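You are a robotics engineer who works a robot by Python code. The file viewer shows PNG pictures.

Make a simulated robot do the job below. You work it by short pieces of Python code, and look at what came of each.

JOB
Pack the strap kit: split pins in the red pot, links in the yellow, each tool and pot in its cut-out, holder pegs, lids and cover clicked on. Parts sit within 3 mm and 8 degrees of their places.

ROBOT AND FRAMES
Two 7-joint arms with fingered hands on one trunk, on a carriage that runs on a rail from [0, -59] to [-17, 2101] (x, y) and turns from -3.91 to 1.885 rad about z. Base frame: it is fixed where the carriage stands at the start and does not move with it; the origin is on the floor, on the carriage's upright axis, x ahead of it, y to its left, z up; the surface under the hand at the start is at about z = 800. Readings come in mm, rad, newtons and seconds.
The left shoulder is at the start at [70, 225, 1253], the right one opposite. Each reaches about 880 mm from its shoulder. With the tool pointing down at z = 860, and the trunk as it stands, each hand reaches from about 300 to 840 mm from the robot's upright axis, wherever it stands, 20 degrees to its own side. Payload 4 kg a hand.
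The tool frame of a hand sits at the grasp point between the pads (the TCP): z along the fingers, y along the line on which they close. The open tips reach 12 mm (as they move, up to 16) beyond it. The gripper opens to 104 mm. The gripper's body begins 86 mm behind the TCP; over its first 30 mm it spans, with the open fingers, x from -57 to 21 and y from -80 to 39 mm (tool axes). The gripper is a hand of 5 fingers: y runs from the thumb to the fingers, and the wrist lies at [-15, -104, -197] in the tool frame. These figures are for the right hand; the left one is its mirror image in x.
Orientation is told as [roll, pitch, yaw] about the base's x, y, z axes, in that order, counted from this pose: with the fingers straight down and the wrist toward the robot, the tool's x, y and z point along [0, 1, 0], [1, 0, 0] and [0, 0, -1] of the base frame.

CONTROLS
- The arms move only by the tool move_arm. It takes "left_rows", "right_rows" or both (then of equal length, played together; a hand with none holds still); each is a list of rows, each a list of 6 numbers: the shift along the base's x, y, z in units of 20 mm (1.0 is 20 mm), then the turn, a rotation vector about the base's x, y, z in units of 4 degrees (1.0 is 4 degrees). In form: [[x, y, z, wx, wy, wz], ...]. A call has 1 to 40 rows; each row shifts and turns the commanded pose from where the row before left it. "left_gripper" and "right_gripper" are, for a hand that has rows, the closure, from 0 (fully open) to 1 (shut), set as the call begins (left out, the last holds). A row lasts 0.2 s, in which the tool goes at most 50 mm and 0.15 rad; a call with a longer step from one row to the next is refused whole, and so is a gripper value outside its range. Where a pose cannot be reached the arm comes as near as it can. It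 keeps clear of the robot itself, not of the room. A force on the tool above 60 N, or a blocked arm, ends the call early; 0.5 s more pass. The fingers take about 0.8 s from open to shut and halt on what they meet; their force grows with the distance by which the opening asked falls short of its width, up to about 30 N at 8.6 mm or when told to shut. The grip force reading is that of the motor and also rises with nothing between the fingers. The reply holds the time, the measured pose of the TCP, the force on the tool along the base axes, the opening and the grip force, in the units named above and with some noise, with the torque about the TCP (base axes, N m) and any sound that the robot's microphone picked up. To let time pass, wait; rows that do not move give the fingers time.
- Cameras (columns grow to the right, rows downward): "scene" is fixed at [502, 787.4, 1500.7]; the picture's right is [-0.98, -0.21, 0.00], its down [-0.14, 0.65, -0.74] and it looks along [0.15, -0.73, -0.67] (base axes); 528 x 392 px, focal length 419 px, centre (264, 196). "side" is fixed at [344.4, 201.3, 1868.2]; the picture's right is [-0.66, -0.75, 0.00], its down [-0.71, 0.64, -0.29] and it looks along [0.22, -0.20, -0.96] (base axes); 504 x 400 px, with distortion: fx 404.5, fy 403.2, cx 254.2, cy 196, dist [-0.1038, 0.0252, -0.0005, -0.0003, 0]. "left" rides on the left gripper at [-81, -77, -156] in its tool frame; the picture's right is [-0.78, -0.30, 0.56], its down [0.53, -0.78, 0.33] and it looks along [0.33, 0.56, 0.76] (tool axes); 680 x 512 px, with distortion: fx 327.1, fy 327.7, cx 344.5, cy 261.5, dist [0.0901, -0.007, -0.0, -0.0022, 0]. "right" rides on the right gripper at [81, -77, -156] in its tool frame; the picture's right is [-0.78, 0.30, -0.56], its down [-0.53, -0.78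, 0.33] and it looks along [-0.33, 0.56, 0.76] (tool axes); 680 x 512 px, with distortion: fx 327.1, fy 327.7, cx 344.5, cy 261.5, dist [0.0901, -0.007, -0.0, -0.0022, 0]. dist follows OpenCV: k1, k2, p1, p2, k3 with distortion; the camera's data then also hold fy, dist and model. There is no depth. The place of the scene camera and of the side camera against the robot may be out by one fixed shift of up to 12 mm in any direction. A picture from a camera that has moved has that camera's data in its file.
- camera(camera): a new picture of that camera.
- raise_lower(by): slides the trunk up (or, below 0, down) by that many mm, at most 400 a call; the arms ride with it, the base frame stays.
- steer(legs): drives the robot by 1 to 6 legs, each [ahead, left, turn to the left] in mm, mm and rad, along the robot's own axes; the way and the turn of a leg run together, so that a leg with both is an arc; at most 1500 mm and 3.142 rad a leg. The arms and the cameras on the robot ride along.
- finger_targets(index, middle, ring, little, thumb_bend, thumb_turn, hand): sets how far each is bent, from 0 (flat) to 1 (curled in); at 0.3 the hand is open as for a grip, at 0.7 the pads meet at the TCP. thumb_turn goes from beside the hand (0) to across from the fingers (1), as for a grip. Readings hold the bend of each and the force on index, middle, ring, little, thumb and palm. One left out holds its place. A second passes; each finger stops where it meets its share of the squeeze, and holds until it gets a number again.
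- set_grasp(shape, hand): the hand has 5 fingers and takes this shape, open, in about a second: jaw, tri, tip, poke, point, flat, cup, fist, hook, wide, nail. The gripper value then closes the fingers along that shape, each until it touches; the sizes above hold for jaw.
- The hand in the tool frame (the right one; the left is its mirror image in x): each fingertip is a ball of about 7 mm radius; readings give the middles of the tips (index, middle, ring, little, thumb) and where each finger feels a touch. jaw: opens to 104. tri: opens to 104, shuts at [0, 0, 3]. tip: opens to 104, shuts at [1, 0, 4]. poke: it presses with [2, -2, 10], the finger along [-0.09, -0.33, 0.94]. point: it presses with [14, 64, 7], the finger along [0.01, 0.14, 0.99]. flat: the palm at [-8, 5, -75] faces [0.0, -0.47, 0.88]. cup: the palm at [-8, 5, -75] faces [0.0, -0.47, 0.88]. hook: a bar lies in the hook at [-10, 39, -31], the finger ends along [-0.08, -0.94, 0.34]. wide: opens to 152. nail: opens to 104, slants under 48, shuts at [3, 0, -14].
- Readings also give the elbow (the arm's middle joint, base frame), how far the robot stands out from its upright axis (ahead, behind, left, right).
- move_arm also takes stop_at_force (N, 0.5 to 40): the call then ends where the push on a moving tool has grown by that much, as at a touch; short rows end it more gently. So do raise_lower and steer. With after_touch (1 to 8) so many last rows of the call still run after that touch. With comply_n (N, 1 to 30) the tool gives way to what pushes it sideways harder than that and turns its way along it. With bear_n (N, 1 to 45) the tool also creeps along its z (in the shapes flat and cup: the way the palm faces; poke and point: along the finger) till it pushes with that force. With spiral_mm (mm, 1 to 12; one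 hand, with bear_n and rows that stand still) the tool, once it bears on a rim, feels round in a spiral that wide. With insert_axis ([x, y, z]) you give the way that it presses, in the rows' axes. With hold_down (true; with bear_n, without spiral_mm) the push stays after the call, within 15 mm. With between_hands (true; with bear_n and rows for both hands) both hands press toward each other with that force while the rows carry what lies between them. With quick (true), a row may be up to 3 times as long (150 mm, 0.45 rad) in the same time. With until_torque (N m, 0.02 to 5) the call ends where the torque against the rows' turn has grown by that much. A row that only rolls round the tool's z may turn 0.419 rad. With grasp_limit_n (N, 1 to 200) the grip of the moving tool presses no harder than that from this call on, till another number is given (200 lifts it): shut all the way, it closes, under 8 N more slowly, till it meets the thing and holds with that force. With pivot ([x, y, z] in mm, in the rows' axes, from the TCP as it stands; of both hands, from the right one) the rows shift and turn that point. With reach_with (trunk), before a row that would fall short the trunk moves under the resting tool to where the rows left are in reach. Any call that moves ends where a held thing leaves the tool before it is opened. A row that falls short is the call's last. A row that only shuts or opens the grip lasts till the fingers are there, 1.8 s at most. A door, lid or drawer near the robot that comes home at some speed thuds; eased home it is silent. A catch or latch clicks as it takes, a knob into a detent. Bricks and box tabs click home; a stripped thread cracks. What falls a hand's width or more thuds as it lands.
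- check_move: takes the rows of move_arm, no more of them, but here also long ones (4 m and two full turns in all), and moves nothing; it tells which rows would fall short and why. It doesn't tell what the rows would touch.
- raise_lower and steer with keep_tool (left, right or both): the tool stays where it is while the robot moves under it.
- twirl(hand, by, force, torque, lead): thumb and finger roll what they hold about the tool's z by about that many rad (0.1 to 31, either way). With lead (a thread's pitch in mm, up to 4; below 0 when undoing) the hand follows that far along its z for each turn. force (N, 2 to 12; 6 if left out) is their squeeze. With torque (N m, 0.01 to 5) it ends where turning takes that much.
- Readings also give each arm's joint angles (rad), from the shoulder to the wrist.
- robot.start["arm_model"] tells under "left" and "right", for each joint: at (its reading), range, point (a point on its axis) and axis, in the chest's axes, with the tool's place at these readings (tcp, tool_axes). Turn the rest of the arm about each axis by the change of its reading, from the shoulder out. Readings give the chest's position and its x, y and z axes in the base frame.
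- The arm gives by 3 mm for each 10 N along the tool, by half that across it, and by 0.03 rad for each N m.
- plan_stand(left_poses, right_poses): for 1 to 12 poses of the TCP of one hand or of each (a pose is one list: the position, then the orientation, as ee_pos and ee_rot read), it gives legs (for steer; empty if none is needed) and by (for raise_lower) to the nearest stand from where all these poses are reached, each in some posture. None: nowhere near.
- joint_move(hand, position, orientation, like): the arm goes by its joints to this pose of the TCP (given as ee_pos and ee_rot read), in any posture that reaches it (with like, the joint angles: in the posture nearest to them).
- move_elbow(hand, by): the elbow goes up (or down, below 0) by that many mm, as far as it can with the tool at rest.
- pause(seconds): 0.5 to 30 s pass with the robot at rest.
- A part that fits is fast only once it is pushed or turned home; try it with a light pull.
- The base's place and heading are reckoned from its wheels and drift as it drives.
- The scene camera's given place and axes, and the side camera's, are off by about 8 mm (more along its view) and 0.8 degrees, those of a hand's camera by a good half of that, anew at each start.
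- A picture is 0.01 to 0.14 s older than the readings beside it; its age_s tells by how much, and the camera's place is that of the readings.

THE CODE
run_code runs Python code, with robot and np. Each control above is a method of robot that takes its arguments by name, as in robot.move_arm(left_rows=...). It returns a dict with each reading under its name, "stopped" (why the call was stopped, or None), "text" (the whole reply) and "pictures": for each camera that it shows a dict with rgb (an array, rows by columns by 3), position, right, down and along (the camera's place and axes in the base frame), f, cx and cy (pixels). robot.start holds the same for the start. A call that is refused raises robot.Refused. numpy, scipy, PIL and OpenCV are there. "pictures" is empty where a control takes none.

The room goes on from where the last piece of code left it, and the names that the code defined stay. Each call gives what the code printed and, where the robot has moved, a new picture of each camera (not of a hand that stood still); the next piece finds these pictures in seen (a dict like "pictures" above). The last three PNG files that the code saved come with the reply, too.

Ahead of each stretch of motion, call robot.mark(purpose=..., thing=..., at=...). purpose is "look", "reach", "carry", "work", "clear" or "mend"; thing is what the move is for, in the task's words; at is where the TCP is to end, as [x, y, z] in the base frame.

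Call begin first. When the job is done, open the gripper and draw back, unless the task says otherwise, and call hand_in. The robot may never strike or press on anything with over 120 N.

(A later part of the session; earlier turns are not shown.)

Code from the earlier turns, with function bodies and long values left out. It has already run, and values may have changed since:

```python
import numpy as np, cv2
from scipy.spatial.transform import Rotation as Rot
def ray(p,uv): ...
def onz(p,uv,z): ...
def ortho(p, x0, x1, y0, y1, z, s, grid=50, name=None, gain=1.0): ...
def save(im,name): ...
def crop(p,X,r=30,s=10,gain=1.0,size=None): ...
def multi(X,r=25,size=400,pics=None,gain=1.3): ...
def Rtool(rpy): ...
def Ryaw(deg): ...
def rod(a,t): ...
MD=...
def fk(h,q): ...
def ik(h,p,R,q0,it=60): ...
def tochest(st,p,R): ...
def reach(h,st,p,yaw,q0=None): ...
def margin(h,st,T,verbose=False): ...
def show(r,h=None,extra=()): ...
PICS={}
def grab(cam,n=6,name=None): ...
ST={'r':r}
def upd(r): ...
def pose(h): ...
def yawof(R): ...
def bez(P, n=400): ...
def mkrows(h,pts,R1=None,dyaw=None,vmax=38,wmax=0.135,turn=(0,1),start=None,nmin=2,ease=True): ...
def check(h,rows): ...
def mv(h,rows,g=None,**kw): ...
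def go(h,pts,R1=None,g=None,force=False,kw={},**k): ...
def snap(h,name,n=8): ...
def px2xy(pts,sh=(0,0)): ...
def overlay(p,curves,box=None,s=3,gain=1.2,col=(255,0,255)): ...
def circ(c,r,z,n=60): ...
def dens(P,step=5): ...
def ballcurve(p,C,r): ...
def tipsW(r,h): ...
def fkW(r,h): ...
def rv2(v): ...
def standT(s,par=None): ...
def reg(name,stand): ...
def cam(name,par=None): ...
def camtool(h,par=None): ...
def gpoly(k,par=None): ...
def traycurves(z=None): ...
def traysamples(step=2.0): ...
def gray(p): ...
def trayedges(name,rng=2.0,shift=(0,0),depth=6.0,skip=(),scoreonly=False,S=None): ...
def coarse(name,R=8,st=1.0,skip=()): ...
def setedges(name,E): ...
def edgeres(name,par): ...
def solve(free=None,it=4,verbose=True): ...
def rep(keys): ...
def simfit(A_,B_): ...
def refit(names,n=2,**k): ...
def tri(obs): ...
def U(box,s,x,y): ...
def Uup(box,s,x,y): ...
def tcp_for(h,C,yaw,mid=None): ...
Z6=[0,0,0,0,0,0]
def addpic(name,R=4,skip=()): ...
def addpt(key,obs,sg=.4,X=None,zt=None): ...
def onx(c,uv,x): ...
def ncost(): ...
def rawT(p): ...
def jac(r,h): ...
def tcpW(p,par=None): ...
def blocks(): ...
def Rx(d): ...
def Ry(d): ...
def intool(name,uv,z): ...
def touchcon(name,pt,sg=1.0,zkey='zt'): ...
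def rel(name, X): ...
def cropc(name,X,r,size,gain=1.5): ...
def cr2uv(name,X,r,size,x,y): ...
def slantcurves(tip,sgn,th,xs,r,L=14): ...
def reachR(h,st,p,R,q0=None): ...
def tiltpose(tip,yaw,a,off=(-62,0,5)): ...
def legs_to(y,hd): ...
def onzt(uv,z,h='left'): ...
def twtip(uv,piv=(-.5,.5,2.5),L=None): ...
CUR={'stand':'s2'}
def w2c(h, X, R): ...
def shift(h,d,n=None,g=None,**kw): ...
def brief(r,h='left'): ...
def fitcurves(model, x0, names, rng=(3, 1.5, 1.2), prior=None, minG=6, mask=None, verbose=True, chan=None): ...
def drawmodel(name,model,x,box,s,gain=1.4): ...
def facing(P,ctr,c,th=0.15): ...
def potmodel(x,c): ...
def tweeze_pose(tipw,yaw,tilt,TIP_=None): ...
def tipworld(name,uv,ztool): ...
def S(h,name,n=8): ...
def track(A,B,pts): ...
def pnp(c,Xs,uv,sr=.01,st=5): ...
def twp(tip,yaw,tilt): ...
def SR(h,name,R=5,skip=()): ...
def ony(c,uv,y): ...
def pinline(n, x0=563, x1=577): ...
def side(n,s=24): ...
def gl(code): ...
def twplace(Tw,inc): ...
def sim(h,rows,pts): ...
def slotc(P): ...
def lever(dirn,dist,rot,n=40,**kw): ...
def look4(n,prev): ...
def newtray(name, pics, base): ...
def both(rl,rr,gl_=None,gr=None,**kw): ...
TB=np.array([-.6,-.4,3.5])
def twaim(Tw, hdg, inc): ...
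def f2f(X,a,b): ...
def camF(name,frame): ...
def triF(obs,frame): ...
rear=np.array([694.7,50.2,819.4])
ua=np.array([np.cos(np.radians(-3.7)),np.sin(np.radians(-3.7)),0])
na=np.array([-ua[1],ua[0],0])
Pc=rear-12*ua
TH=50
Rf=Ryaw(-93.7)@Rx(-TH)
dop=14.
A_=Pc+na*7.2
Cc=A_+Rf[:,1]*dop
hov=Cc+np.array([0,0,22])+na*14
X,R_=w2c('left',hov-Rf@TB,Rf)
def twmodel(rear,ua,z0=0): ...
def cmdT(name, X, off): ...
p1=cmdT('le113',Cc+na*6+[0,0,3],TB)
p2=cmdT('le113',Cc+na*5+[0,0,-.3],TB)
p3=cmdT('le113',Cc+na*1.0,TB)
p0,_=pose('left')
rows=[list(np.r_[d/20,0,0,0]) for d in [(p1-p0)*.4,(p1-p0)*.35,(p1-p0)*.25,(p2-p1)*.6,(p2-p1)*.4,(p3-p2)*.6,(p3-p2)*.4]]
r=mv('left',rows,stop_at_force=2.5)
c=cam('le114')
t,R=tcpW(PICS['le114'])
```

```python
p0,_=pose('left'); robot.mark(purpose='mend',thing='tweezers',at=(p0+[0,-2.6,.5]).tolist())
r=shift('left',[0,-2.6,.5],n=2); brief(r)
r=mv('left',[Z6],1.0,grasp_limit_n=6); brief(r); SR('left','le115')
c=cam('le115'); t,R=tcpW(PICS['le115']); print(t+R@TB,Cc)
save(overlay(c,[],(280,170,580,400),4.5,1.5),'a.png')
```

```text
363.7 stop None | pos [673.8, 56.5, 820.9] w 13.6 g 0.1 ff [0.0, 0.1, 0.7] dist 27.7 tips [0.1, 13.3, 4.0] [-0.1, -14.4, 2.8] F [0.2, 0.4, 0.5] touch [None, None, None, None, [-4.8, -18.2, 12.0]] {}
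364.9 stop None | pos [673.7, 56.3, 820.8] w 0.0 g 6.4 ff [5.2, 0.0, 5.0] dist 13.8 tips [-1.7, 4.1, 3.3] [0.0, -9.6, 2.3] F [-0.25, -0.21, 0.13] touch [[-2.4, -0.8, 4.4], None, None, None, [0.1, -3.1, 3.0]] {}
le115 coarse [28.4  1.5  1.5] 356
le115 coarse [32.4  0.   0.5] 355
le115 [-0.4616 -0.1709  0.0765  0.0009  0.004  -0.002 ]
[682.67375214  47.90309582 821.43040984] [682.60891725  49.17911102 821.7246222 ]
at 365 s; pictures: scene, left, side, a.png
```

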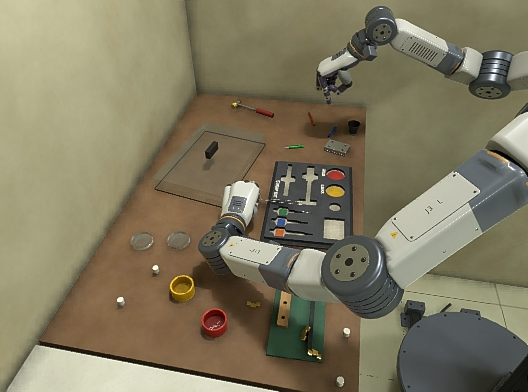

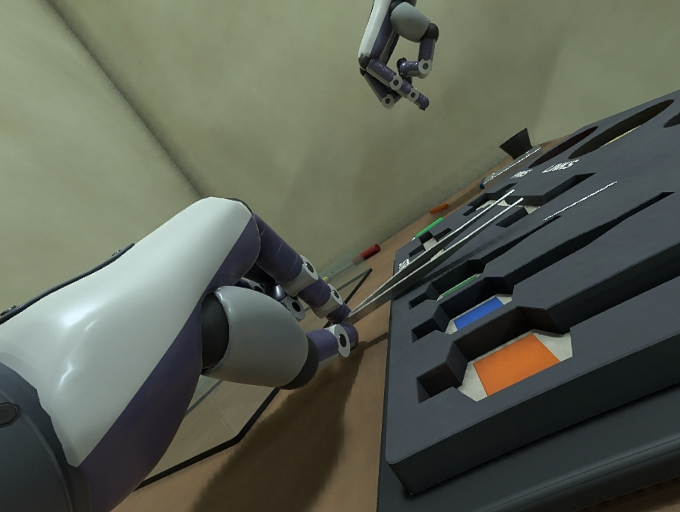

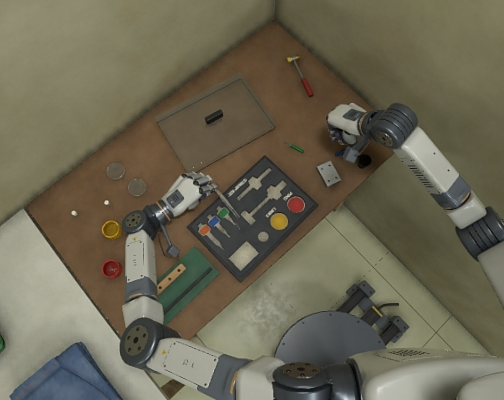

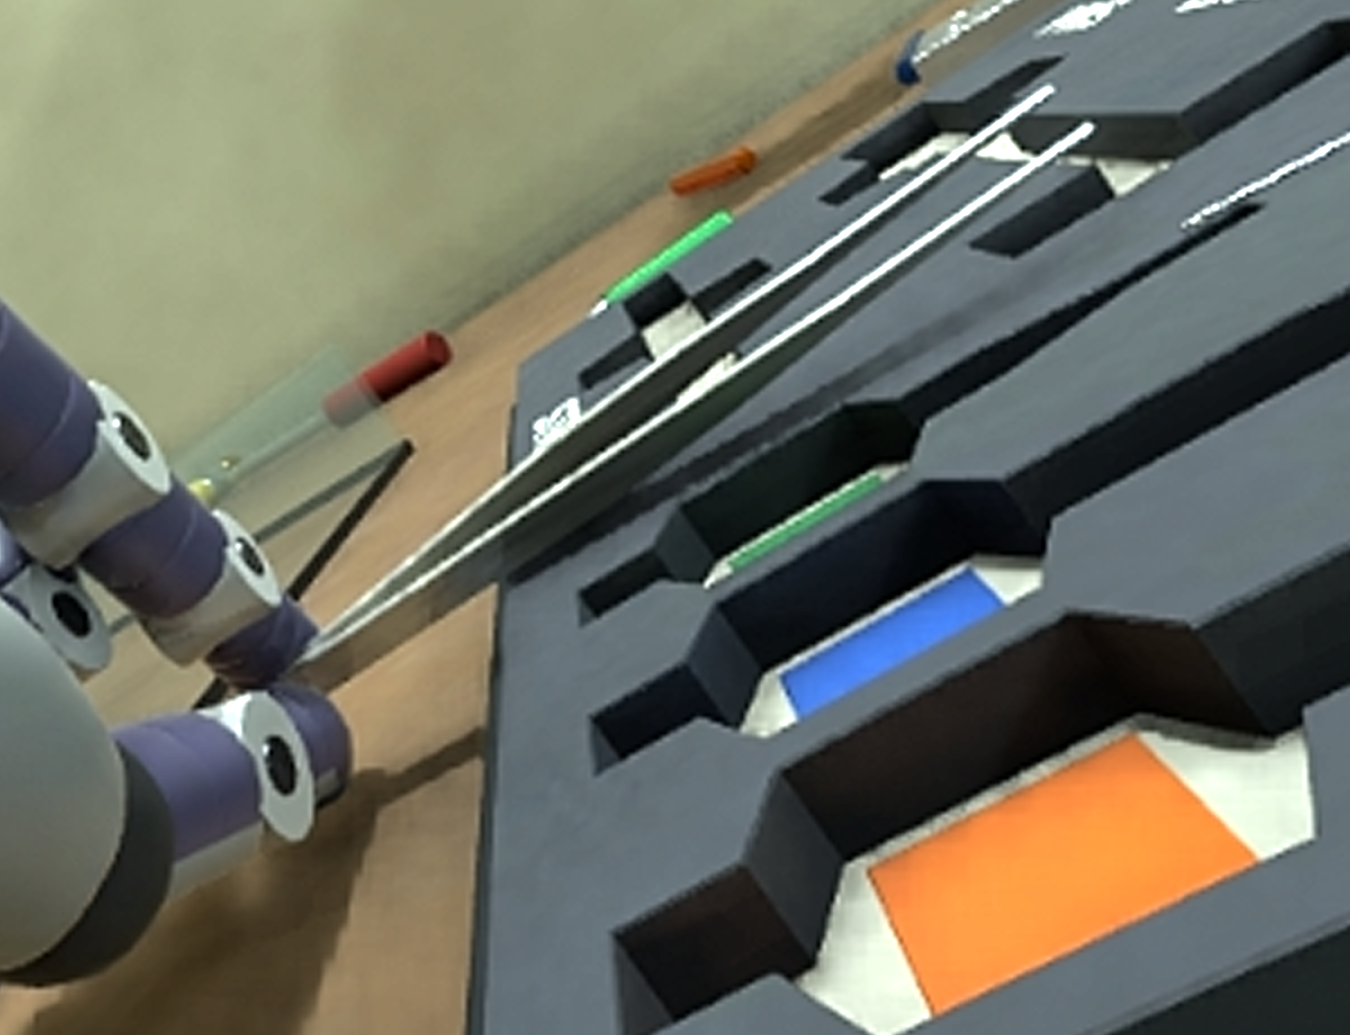

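```python
def gripmid(h='left',r=None):
    f=np.array((r or ST['r'])[h+'_fingertips']); return (f[0]+f[4])/2
def on_sphere(uv,G,L,h='left'):
    c=camtool(h); d=ray(c,uv)[0]; o=c['position']-G; b=o@d; disc=b*b-(o@o-L*L)
    return [c['position']+d*t for t in (-b-np.sqrt(disc),-b+np.sqrt(disc))]
G=gripmid(); print(G)
for L in (111,112,113,114):
    print(L,[on_sphere(uv,G,L)[1].round(1).tolist() for uv in [(513.8,189.8),(522.9,198.2)]])
t,R=tcpW(PICS['le115'])
for z in (2,4,6,8): 
    Xs=onzt([(513.8,189.8),(522.9,198.2)],z); print(z,Xs.round(1).tolist(),(t+Xs@R.T).round(1).tolist(),np.linalg.norm(Xs.mean(0)-G).round(1))
grab('side',8,'si8'); reg('si8','s2'); grab('scene',8,'sc8'); reg('sc8','s2')
Xs=onzt([(513.8,189.8),(522.9,198.2)],4); W=t+Xs@R.T
save(np.hstack([overlay(camF('si8','T2'),[W[:1],W[1:]],(190,170,260,240),12,1.2),overlay(camF('sc8','T2'),[W[:1],W[1:]],(245,170,315,240),12,1.2)]),'a.png')
```

```text
[-0.85 -2.75  2.8 ]
code185:5: RuntimeWarning: invalid value encountered in sqrt
  return [c['position']+d*t for t in (-b-np.sqrt(disc),-b+np.sqrt(disc))]
111 [[nan, nan, nan], [nan, nan, nan]]
112 [[-111.9, 5.7, -9.2], [-111.9, -1.7, -11.8]]
113 [[-113.0, 9.5, -2.6], [-113.6, 3.4, -2.5]]
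114 [[-113.9, 12.2, 1.9], [-114.5, 6.2, 2.7]]
2 [[-113.9, 12.3, 2.0], [-114.4, 5.8, 2.0]] [[569.2, 48.5, 832.2], [569.0, 52.7, 827.2]] 113.9
4 [[-114.2, 13.4, 4.0], [-114.7, 6.9, 4.0]] [[568.7, 46.2, 831.8], [568.5, 50.5, 826.8]] 114.4
6 [[-114.6, 14.6, 6.0], [-115.1, 8.0, 6.0]] [[568.2, 44.0, 831.4], [568.0, 48.2, 826.4]] 114.9
8 [[-114.9, 15.8, 8.0], [-115.4, 9.1, 8.0]] [[567.7, 41.7, 831.0], [567.4, 46.0, 825.9]] 115.5
at 365 s; pictures: a.png
```

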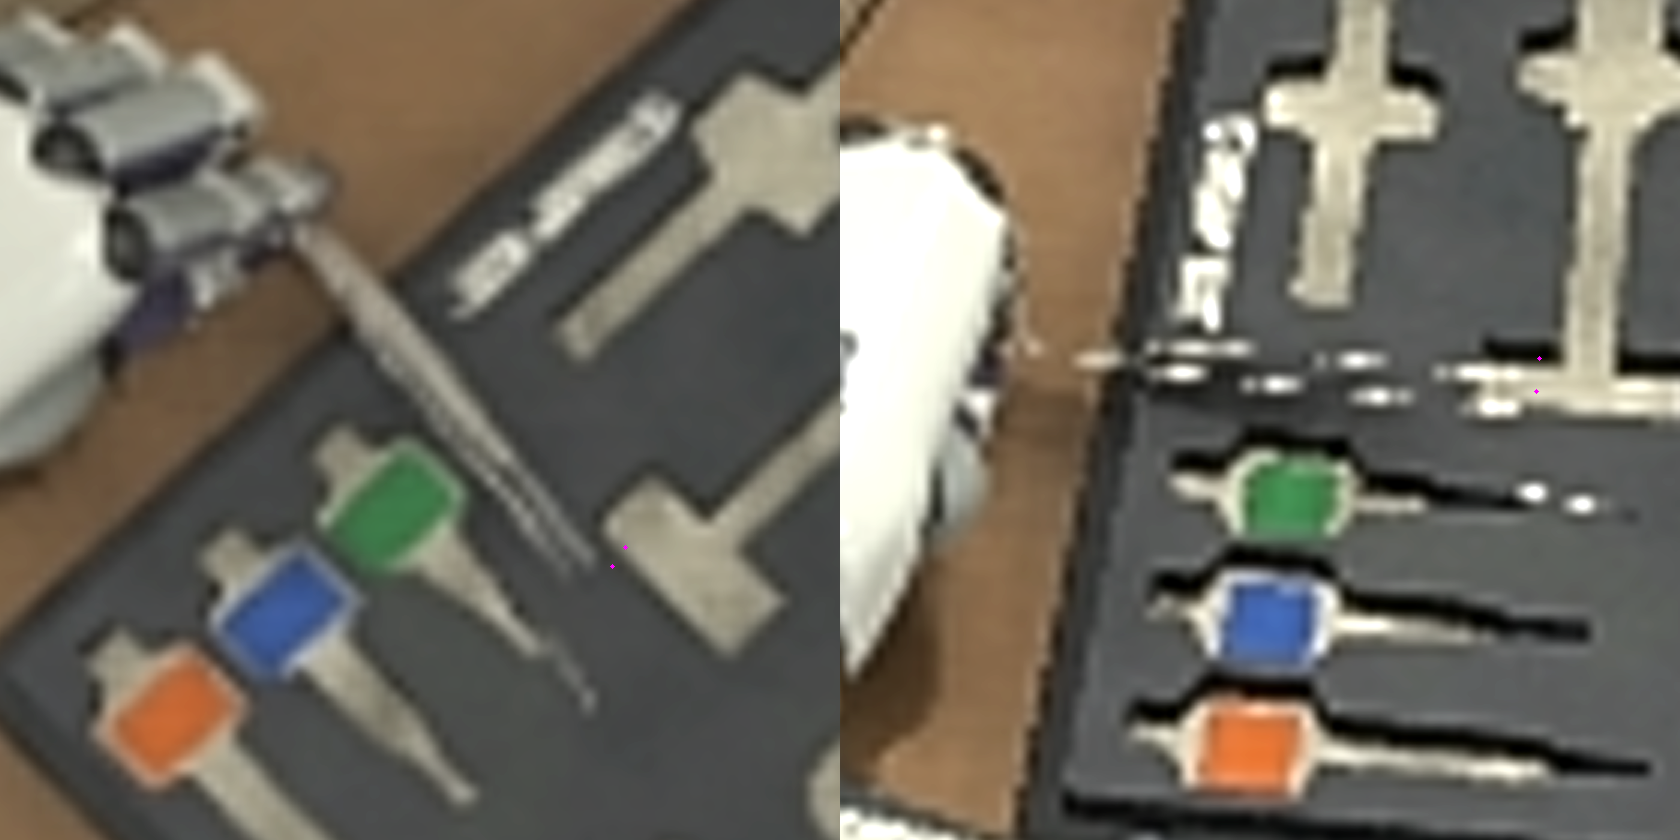

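```python
t,R=tcpW(PICS['le115'])
Xa,e1=triF({'le115':(513.8,189.8),'si8':(239.6,216.8)},'T2'); Xb,e2=triF({'le115':(522.9,198.2),'si8':(237.5,218.1)},'T2')
print(Xa,e1,Xb,e2,(Xa-t)@R,(Xb-t)@R)
TIPc=(((Xa+Xb)/2)-t)@R; G=gripmid()
a=(TIPc-G)/np.linalg.norm(TIPc-G); n_=np.array([0,1,.03]); n_-=a*(a@n_); n_/=np.linalg.norm(n_)
Ft=np.c_[a,n_,np.cross(a,n_)]; Fw=np.c_[-ua,-na,np.cross(-ua,-na)]
Rup=Fw@Ft.T; print(TIPc,Rup.round(3))
Gw=rear-12*ua; Gw[2]=823.0
X,R_=w2c('left',Gw-Rup@G,Rup); p0,_=pose('left'); print(p0,X)
robot.mark(purpose='mend',thing='tweezers',at=X.tolist())
r=go('left',[(p0+X)/2+[0,0,5],X],R_,wmax=.11); brief(r); SR('left','le116')
t,R=tcpW(PICS['le116']); print(t+R@G,t+R@TIPc)
save(overlay(cam('le116'),[],(280,170,580,400),4.5,1.5),'a.png')
```

```text
[570.3  53.4 833. ] [-0.  0.  0.  0.] [570.7  59.8 828.7] [-0.1  0.   0.3  0.6] [-113.09845227    9.70186027   -2.32942514] [-113.12303397    2.2895716    -4.48983538]
[-113.11074312    5.99571594   -3.40963026] [[ 0.989 -0.142  0.053]
 [-0.14  -0.989 -0.038]
 [ 0.058  0.03  -0.998]]
[673.7  56.3 820.8] [673.07518947  54.46978452 822.55876507]
367.8 stop None | pos [671.8, 55.0, 822.9] w 0.0 g 6.6 ff [5.6, 0.0, 5.6] dist 12.6 tips [-1.7, 4.1, 3.3] [0.5, -8.3, 2.4] F [0.6, 0.7, -0.2] touch [[-1.9, -0.4, 2.6], None, None, None, [-1.0, -3.5, 3.1]] {}
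le116 coarse [72.7  0.5 -0.5] 446
le116 coarse [75.6  0.   0. ] 446
le116 [-6.312e-01 -2.114e-01 -8.849e-01  8.000e-04  2.700e-03 -3.800e-03]
[681.19113971  51.4903303  822.6528063 ] [568.6570155   58.77151744 823.4122176 ]
at 368 s; pictures: scene, left, side, a.png
```

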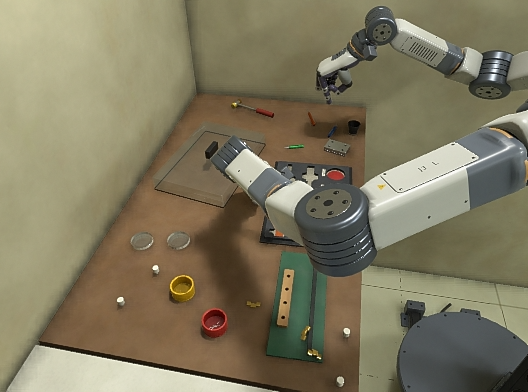

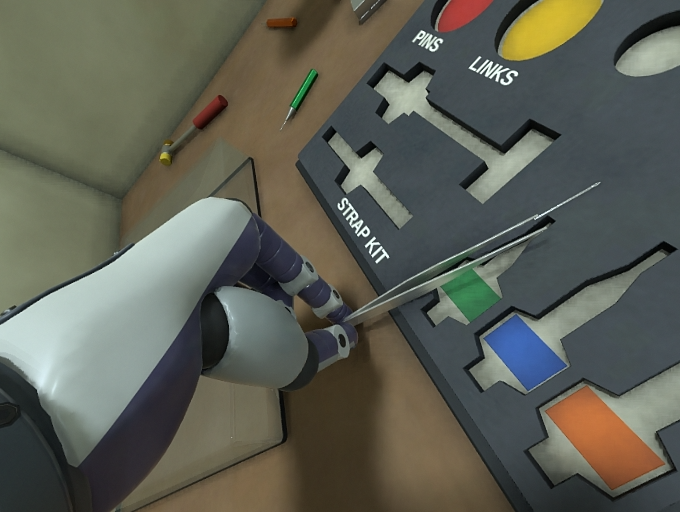

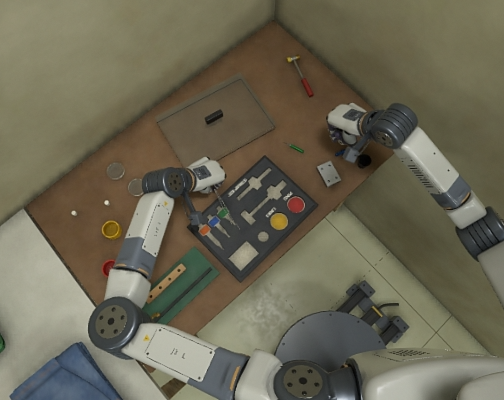

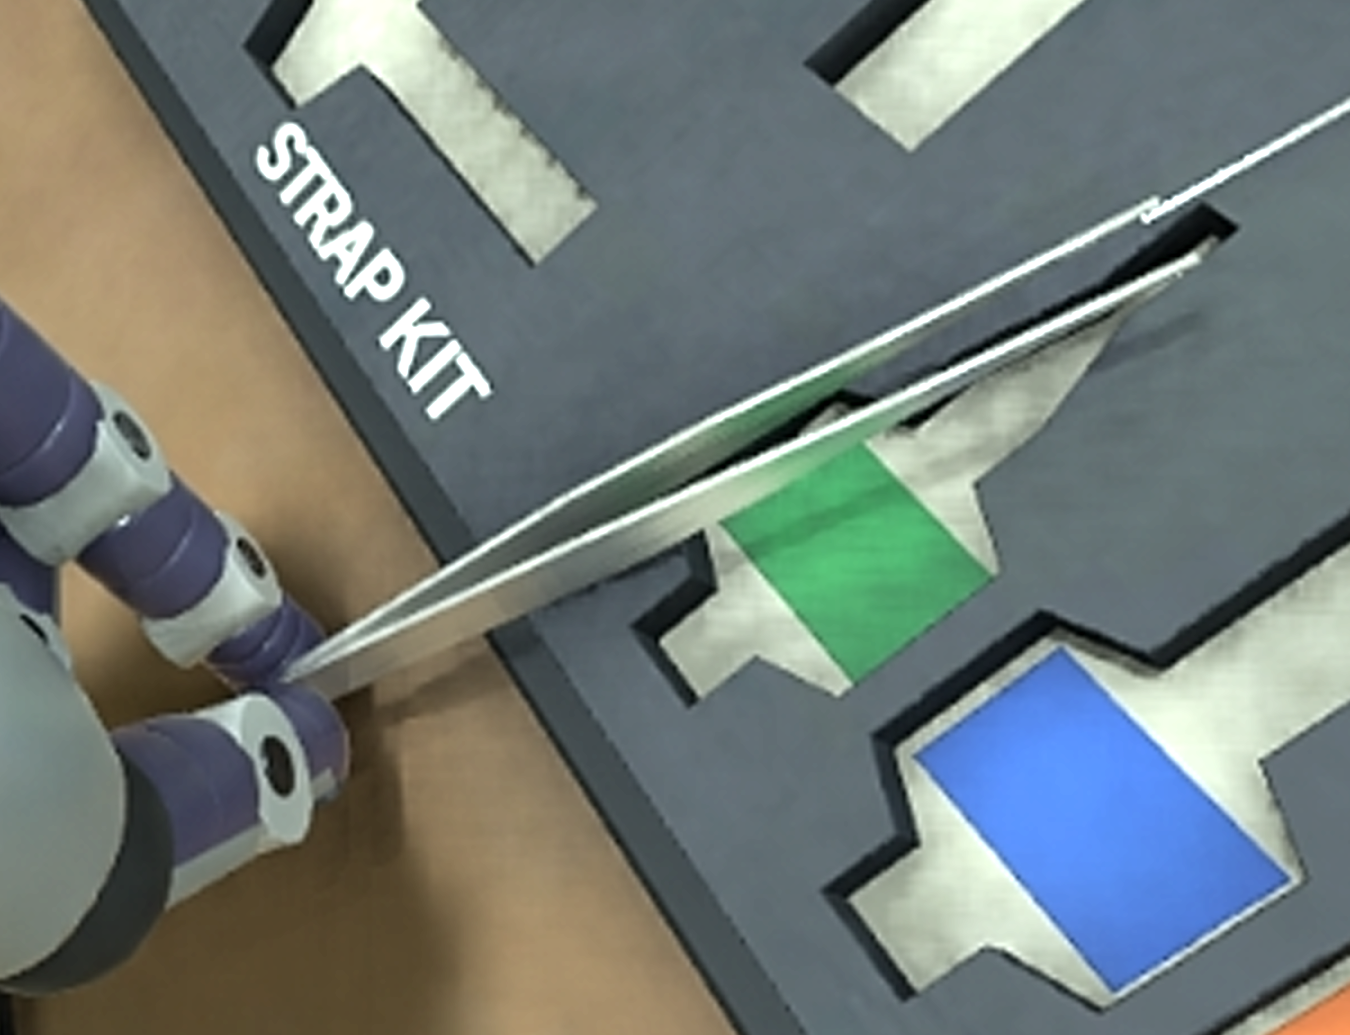

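```python
grab('side',8,'si9'); reg('si9','s2')
t,R=tcpW(PICS['le116']); G=gripmid(); uvs=[(537.3,214.9),(546.2,227.3)]
cs=[]
for z in (820,823,826,829,832):
    W=onz(cam('le116'),uvs,z); print(z,W.round(1).tolist(),np.linalg.norm(W.mean(0)-(t+R@G)).round(1),np.linalg.norm(W[0]-W[1]).round(1)); cs+= [W[:1],W[1:]]
save(np.hstack([overlay(camF('si9','T2'),[],(190,170,260,240),12,1.2),overlay(camF('si9','T2'),cs,(190,170,260,240),12,1.2)]),'a.png')
save(ortho(cam('le116'),540,700,20,100,818,7,grid=10,gain=1.4),'b.png')
```

```text
820 [[569.9, 71.0, 820.0], [571.6, 78.0, 820.0]] 113.2 7.2
823 [[570.5, 72.4, 823.0], [572.1, 79.3, 823.0]] 112.9 7.1
826 [[571.1, 73.9, 826.0], [572.7, 80.6, 826.0]] 112.7 6.9
829 [[571.7, 75.4, 829.0], [573.3, 82.0, 829.0]] 112.6 6.8
832 [[572.3, 76.8, 832.0], [573.8, 83.3, 832.0]] 112.6 6.6
at 368 s; pictures: a.png, b.png
```

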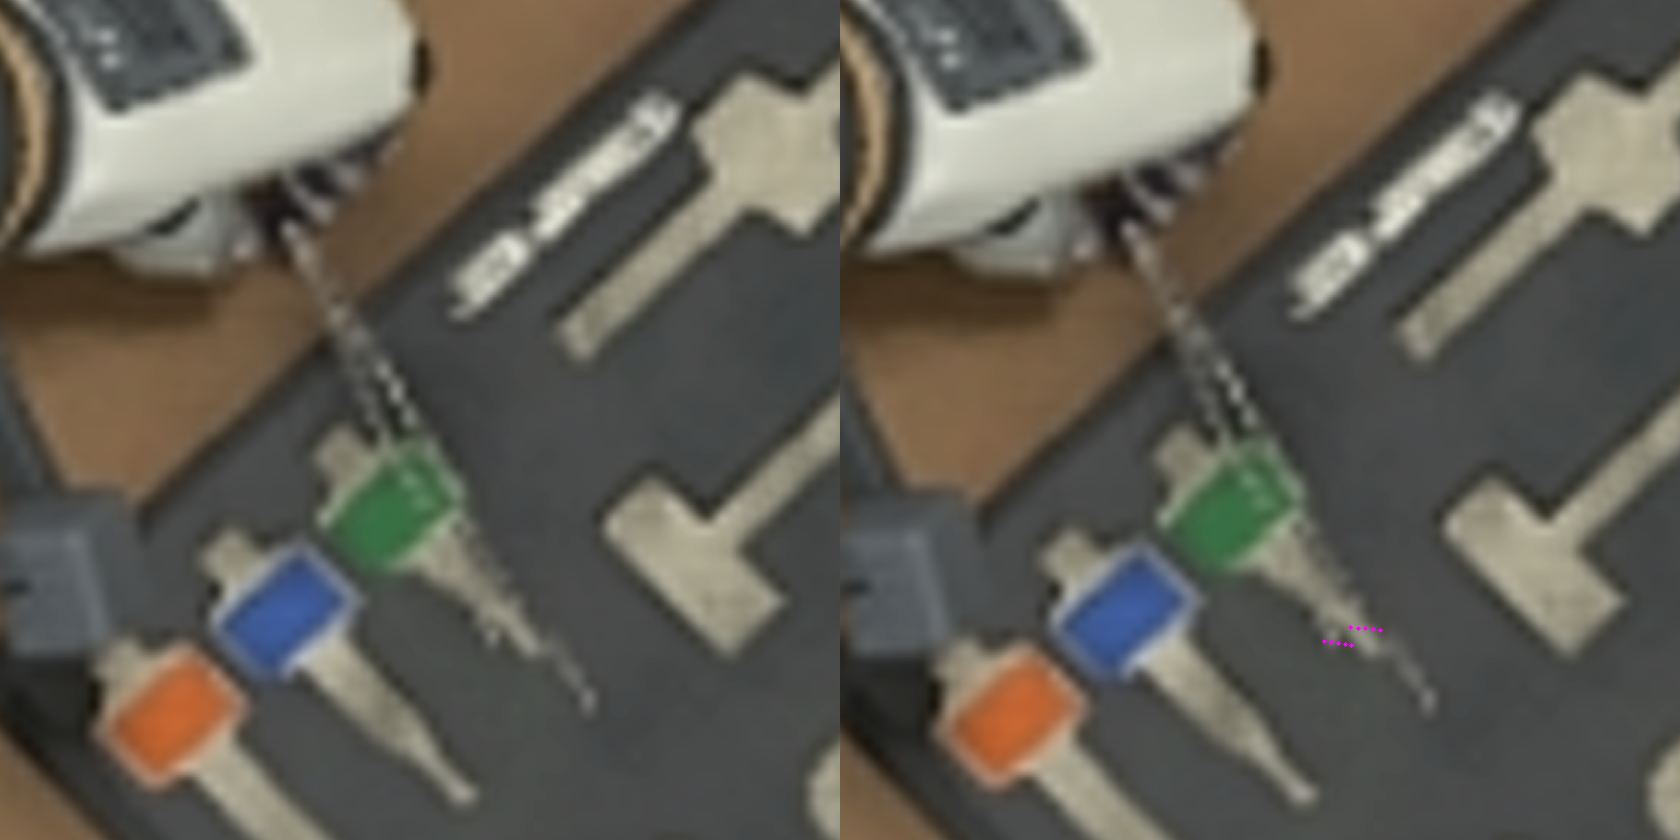

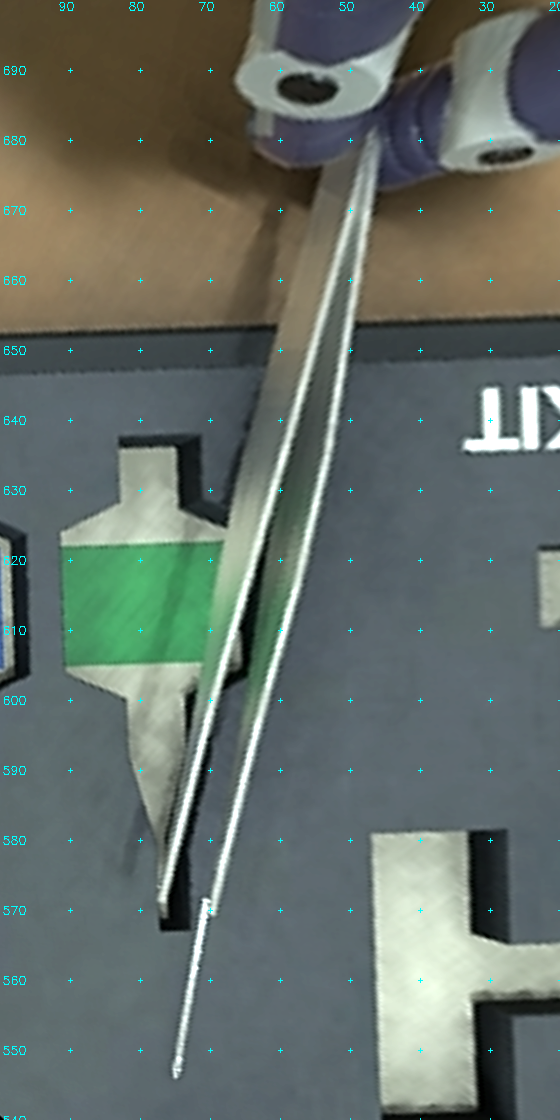

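```python
p0,R0_=pose('left'); R1=rod(np.array([0,0,1.]),np.radians(9))@R0_
robot.mark(purpose='mend',thing='tweezers',at=(p0+[0,0,.3]).tolist())
rows=mkrows('left',[p0+[0,0,5],p0+[0,0,.3]],R1,wmax=.07); print(len(rows))
r=mv('left',rows); brief(r); S('left','le117',4)
t,R=tcpW(PICS['le117'])
save(ortho(cam('le117'),540,700,20,100,818,6,grid=10,gain=1.4),'b.png')
```

```text
4
369.0 stop None | pos [673.3, 53.9, 822.8] w 0.0 g 6.5 ff [5.9, 0.0, 5.8] dist 12.0 tips [-2.6, 3.2, 3.4] [0.5, -8.3, 2.4] F [-0.2, 0.5, -0.1] touch [[-0.8, -1.7, 3.1], None, None, None, [-1.4, -3.0, 3.1]] {}
at 369 s; pictures: scene, left, side, b.png
```

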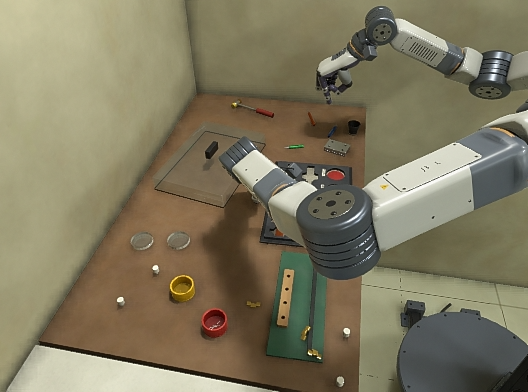

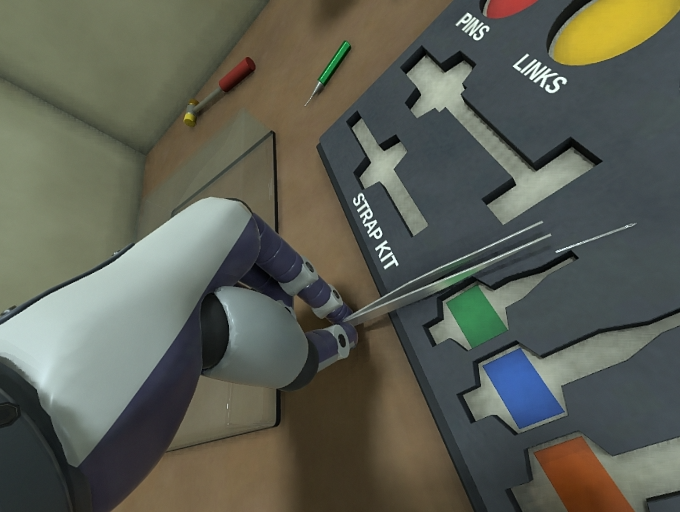

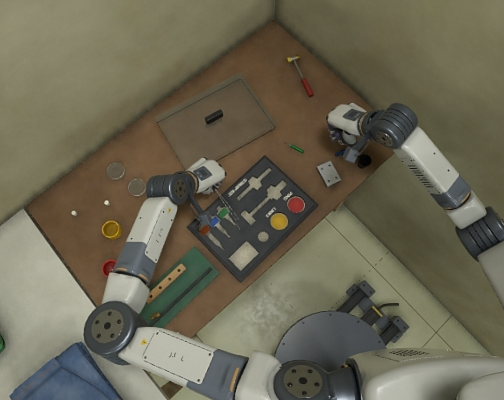

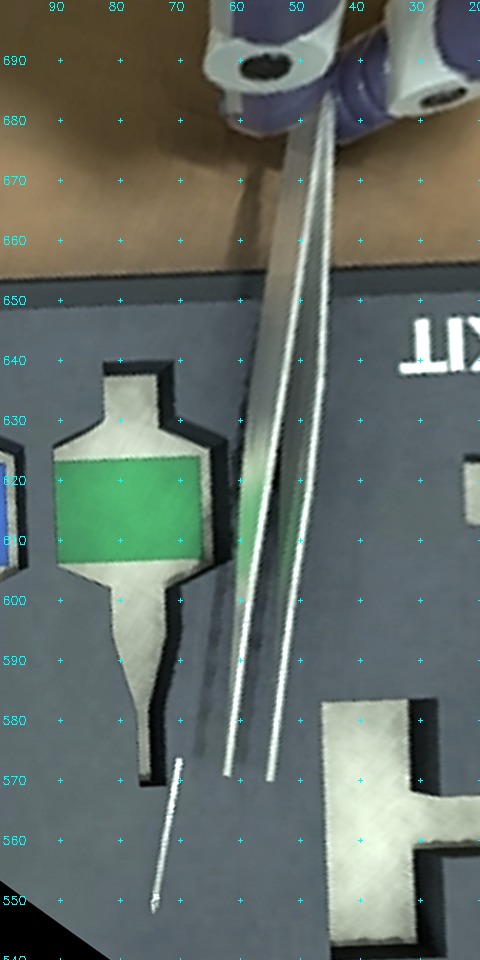

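```python
r=mv('left',[Z6],1-12/104); brief(r); SR('left','le118')
t,R=tcpW(PICS['le118']); print(t+R@TB)
save(ortho(cam('le118'),540,700,20,100,818,7,grid=10,gain=1.4),'b.png')
save(overlay(cam('le118'),[],(280,170,580,400),4.5,1.5),'a.png')
```

```text
370.4 stop None | pos [673.3, 53.9, 822.7] w 13.3 g 0.1 ff [0.1, 0.0, 0.1] dist 26.3 tips [-1.0, 12.8, 3.9] [-0.7, -13.5, 2.5] F [-0.08, -0.03, 0.09] touch None {}
le118 coarse [71.7  2.  -0.5] 421
le118 coarse [71.7  0.   0. ] 421
le118 [-1.9696e+00 -1.3870e-01 -5.1990e-01  3.0000e-04  3.2000e-03 -4.3000e-03]
[681.27940089  48.14603972 822.22634941]
at 370 s; pictures: scene, left, side, b.png, a.png
```

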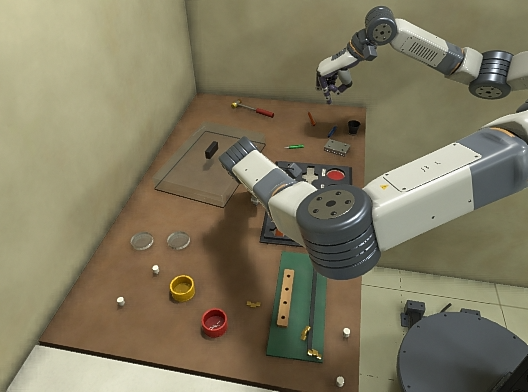

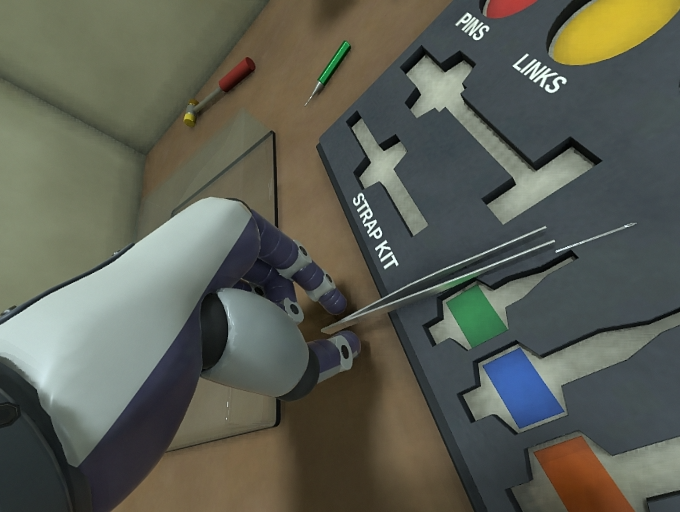

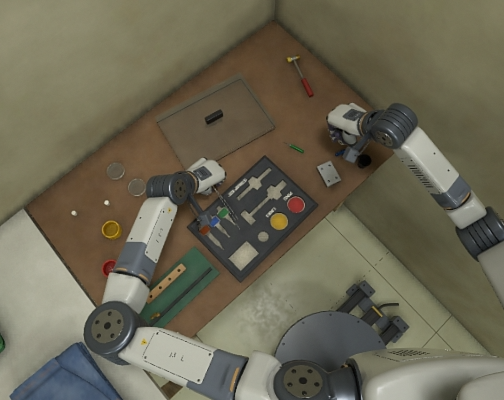

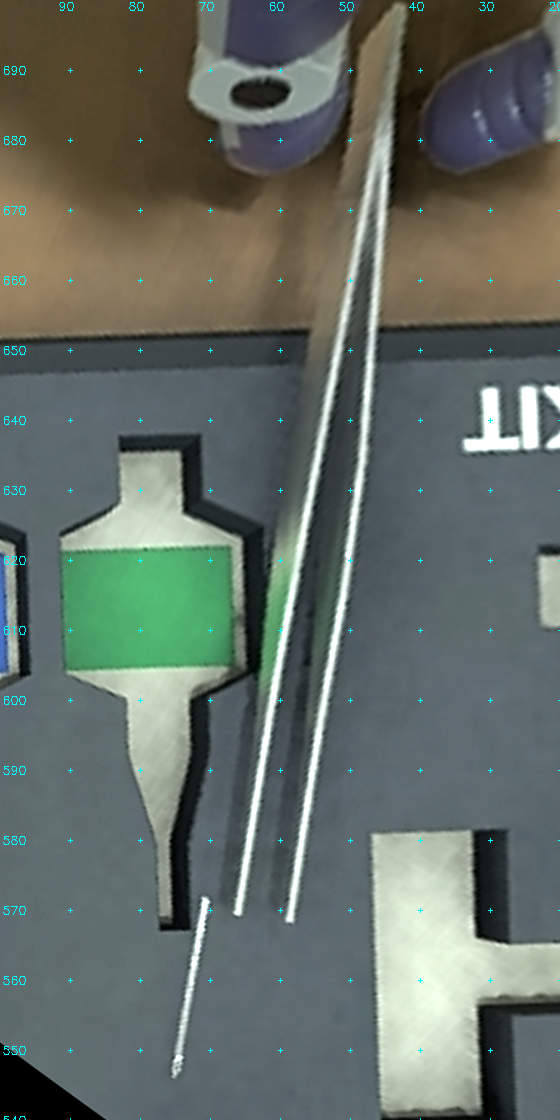

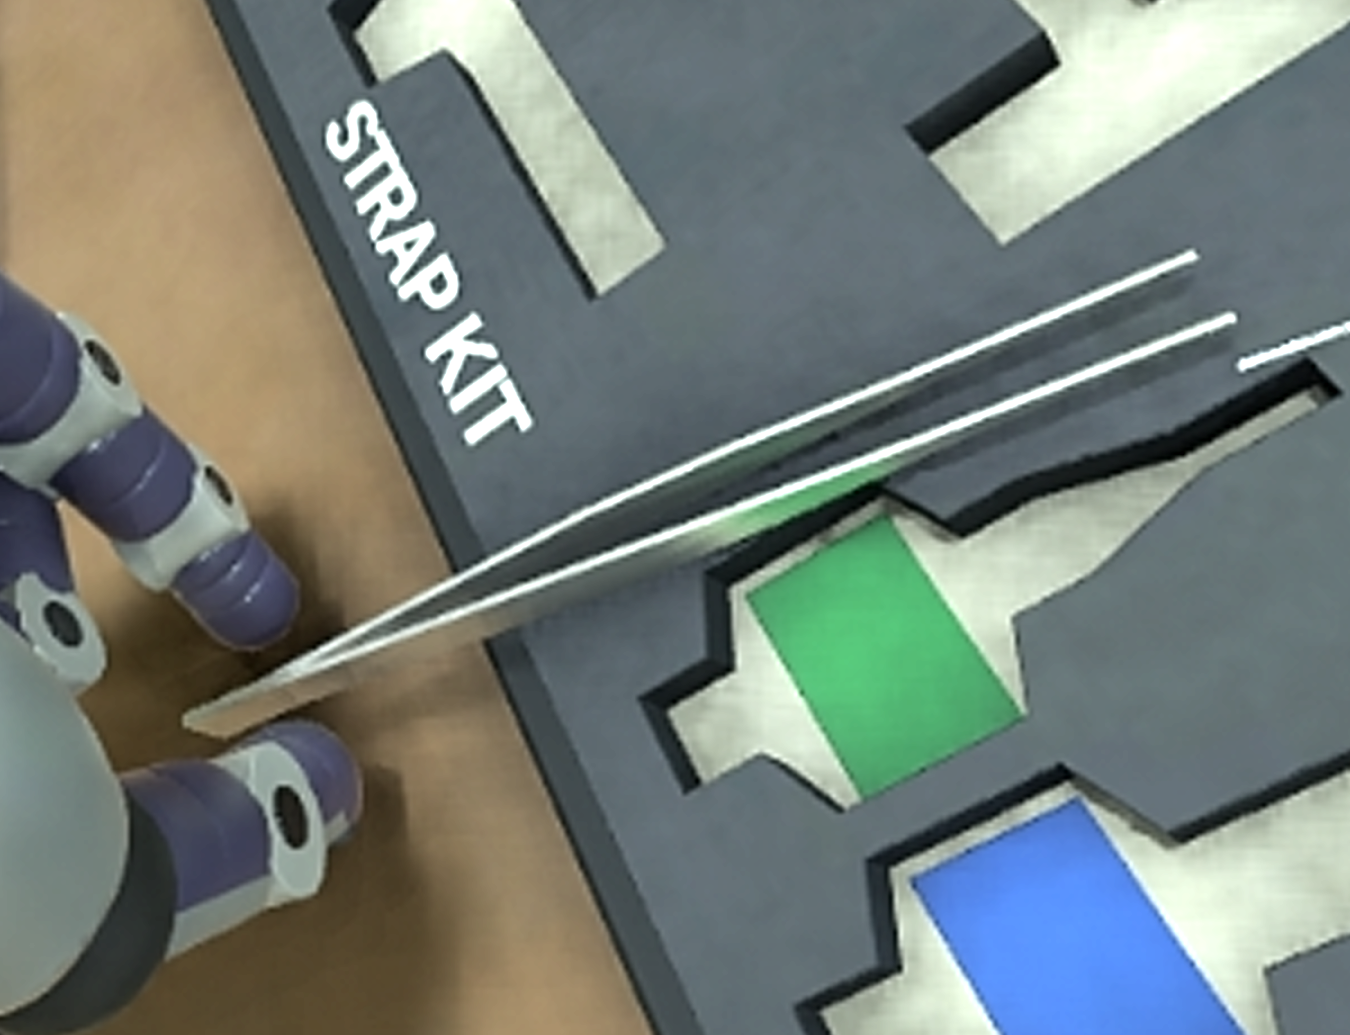

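```python
c=cam('le118'); Pp=onz(c,[(280+1197/4.5,170+256/4.5),(280+1235/4.5,170+317/4.5)],823.3); Rr=onz(c,[(280+183/4.5,170+719/4.5)],827.3); print(Pp.round(1),Rr.round(1))
Pm=Pp.mean(0); ua=Rr-Pm; ua[2]=0; print(np.linalg.norm(ua)); ua/=np.linalg.norm(ua); na=np.array([-ua[1],ua[0],0]); hd=np.degrees(np.arctan2(ua[1],ua[0])); print(hd)
Gw=Pm+ua*88; Gw[2]=823.2
Rg=Ryaw(hd-90-3.5)
t,R=tcpW(PICS['le118']); p0,R0_=pose('left')
X=rel('le118',Gw-Rg@TB); Rz,_=standT('T2'); R_=(Rz.T@Rg@R.T@Rz)@R0_
print(p0,X,np.degrees(Rot.from_matrix(R_@R0_.T).as_rotvec()))
robot.mark(purpose='reach',thing='tweezers',at=X.tolist())
r=go('left',[X],R_,vmax=10,wmax=.06); brief(r); SR('left','le119')
t,R=tcpW(PICS['le119']); print(t+R@TB,Gw)
save(overlay(cam('le119'),[],(280,200,560,400),4.5,1.5),'a.png')
```

```text
[[568.9  61.5 823.3]
 [569.9  68.5 823.3]] [692.6  47.9 827.3]
124.35280207380661
-7.897320576729602
[673.3  53.9 822.7] [648.57627962  57.76364607 823.63689688] [  2.07222623   2.72429402 -11.92325674]
371.9 stop None | pos [648.6, 58.4, 825.0] w 13.3 g 0.1 ff [0.1, 0.0, 0.0] dist 26.3 tips [-1.0, 12.8, 3.9] [-0.7, -13.5, 2.5] F [0.0, 0.9, 0.3] touch None {}
le119 coarse [86.5  1.5  0. ] 512
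le119 coarse [89.5  0.   0. ] 512
le119 [-1.2376e+00  7.9000e-03 -3.8510e-01  2.0000e-04  3.7000e-03 -3.4000e-03]
[656.95106627  53.21315983 823.80349784] [656.58062331  52.87045721 823.2       ]
at 372 s; pictures: scene, left, side, a.png
```

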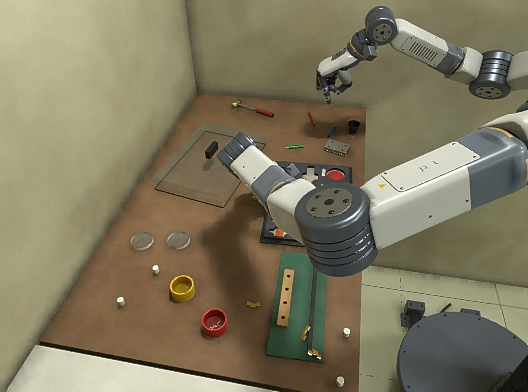

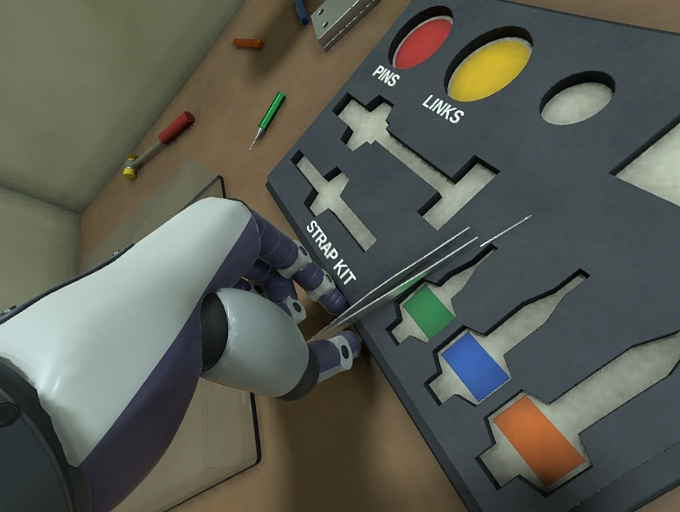

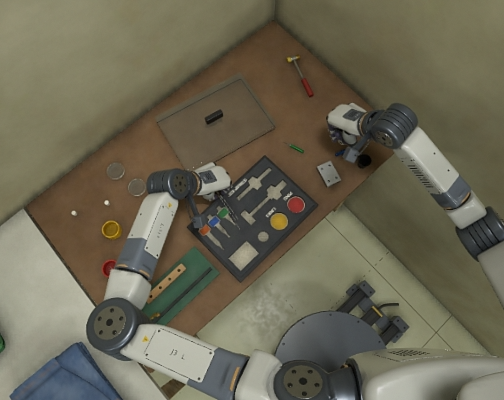

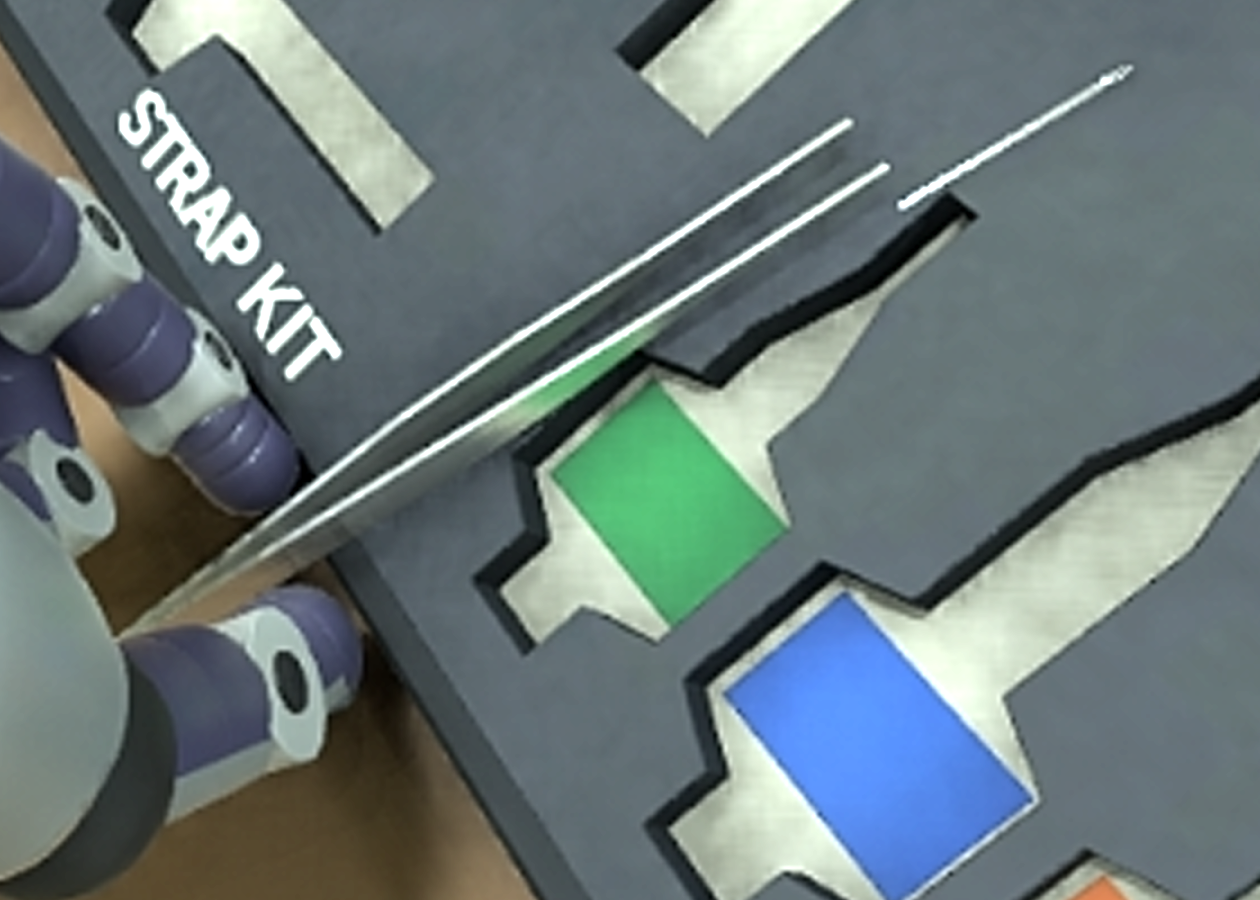

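```python
r=mv('left',[Z6],1.0,grasp_limit_n=2.0); brief(r); S('left','le120',6)
save(overlay(cam('le120'),[],(280,200,560,400),4.5,1.5),'a.png')
```

```text
373.1 stop None | pos [648.8, 58.5, 824.7] w 0.1 g 2.0 ff [2.4, 0.0, 2.3] dist 14.7 tips [-0.9, 4.8, 3.6] [0.4, -9.8, 3.1] F [0.15, -0.09, 0.1] touch [[-0.7, 0.0, 4.3], None, None, None, [0.5, -3.5, 3.3]] {}
at 373 s; pictures: scene, left, side, a.png
```

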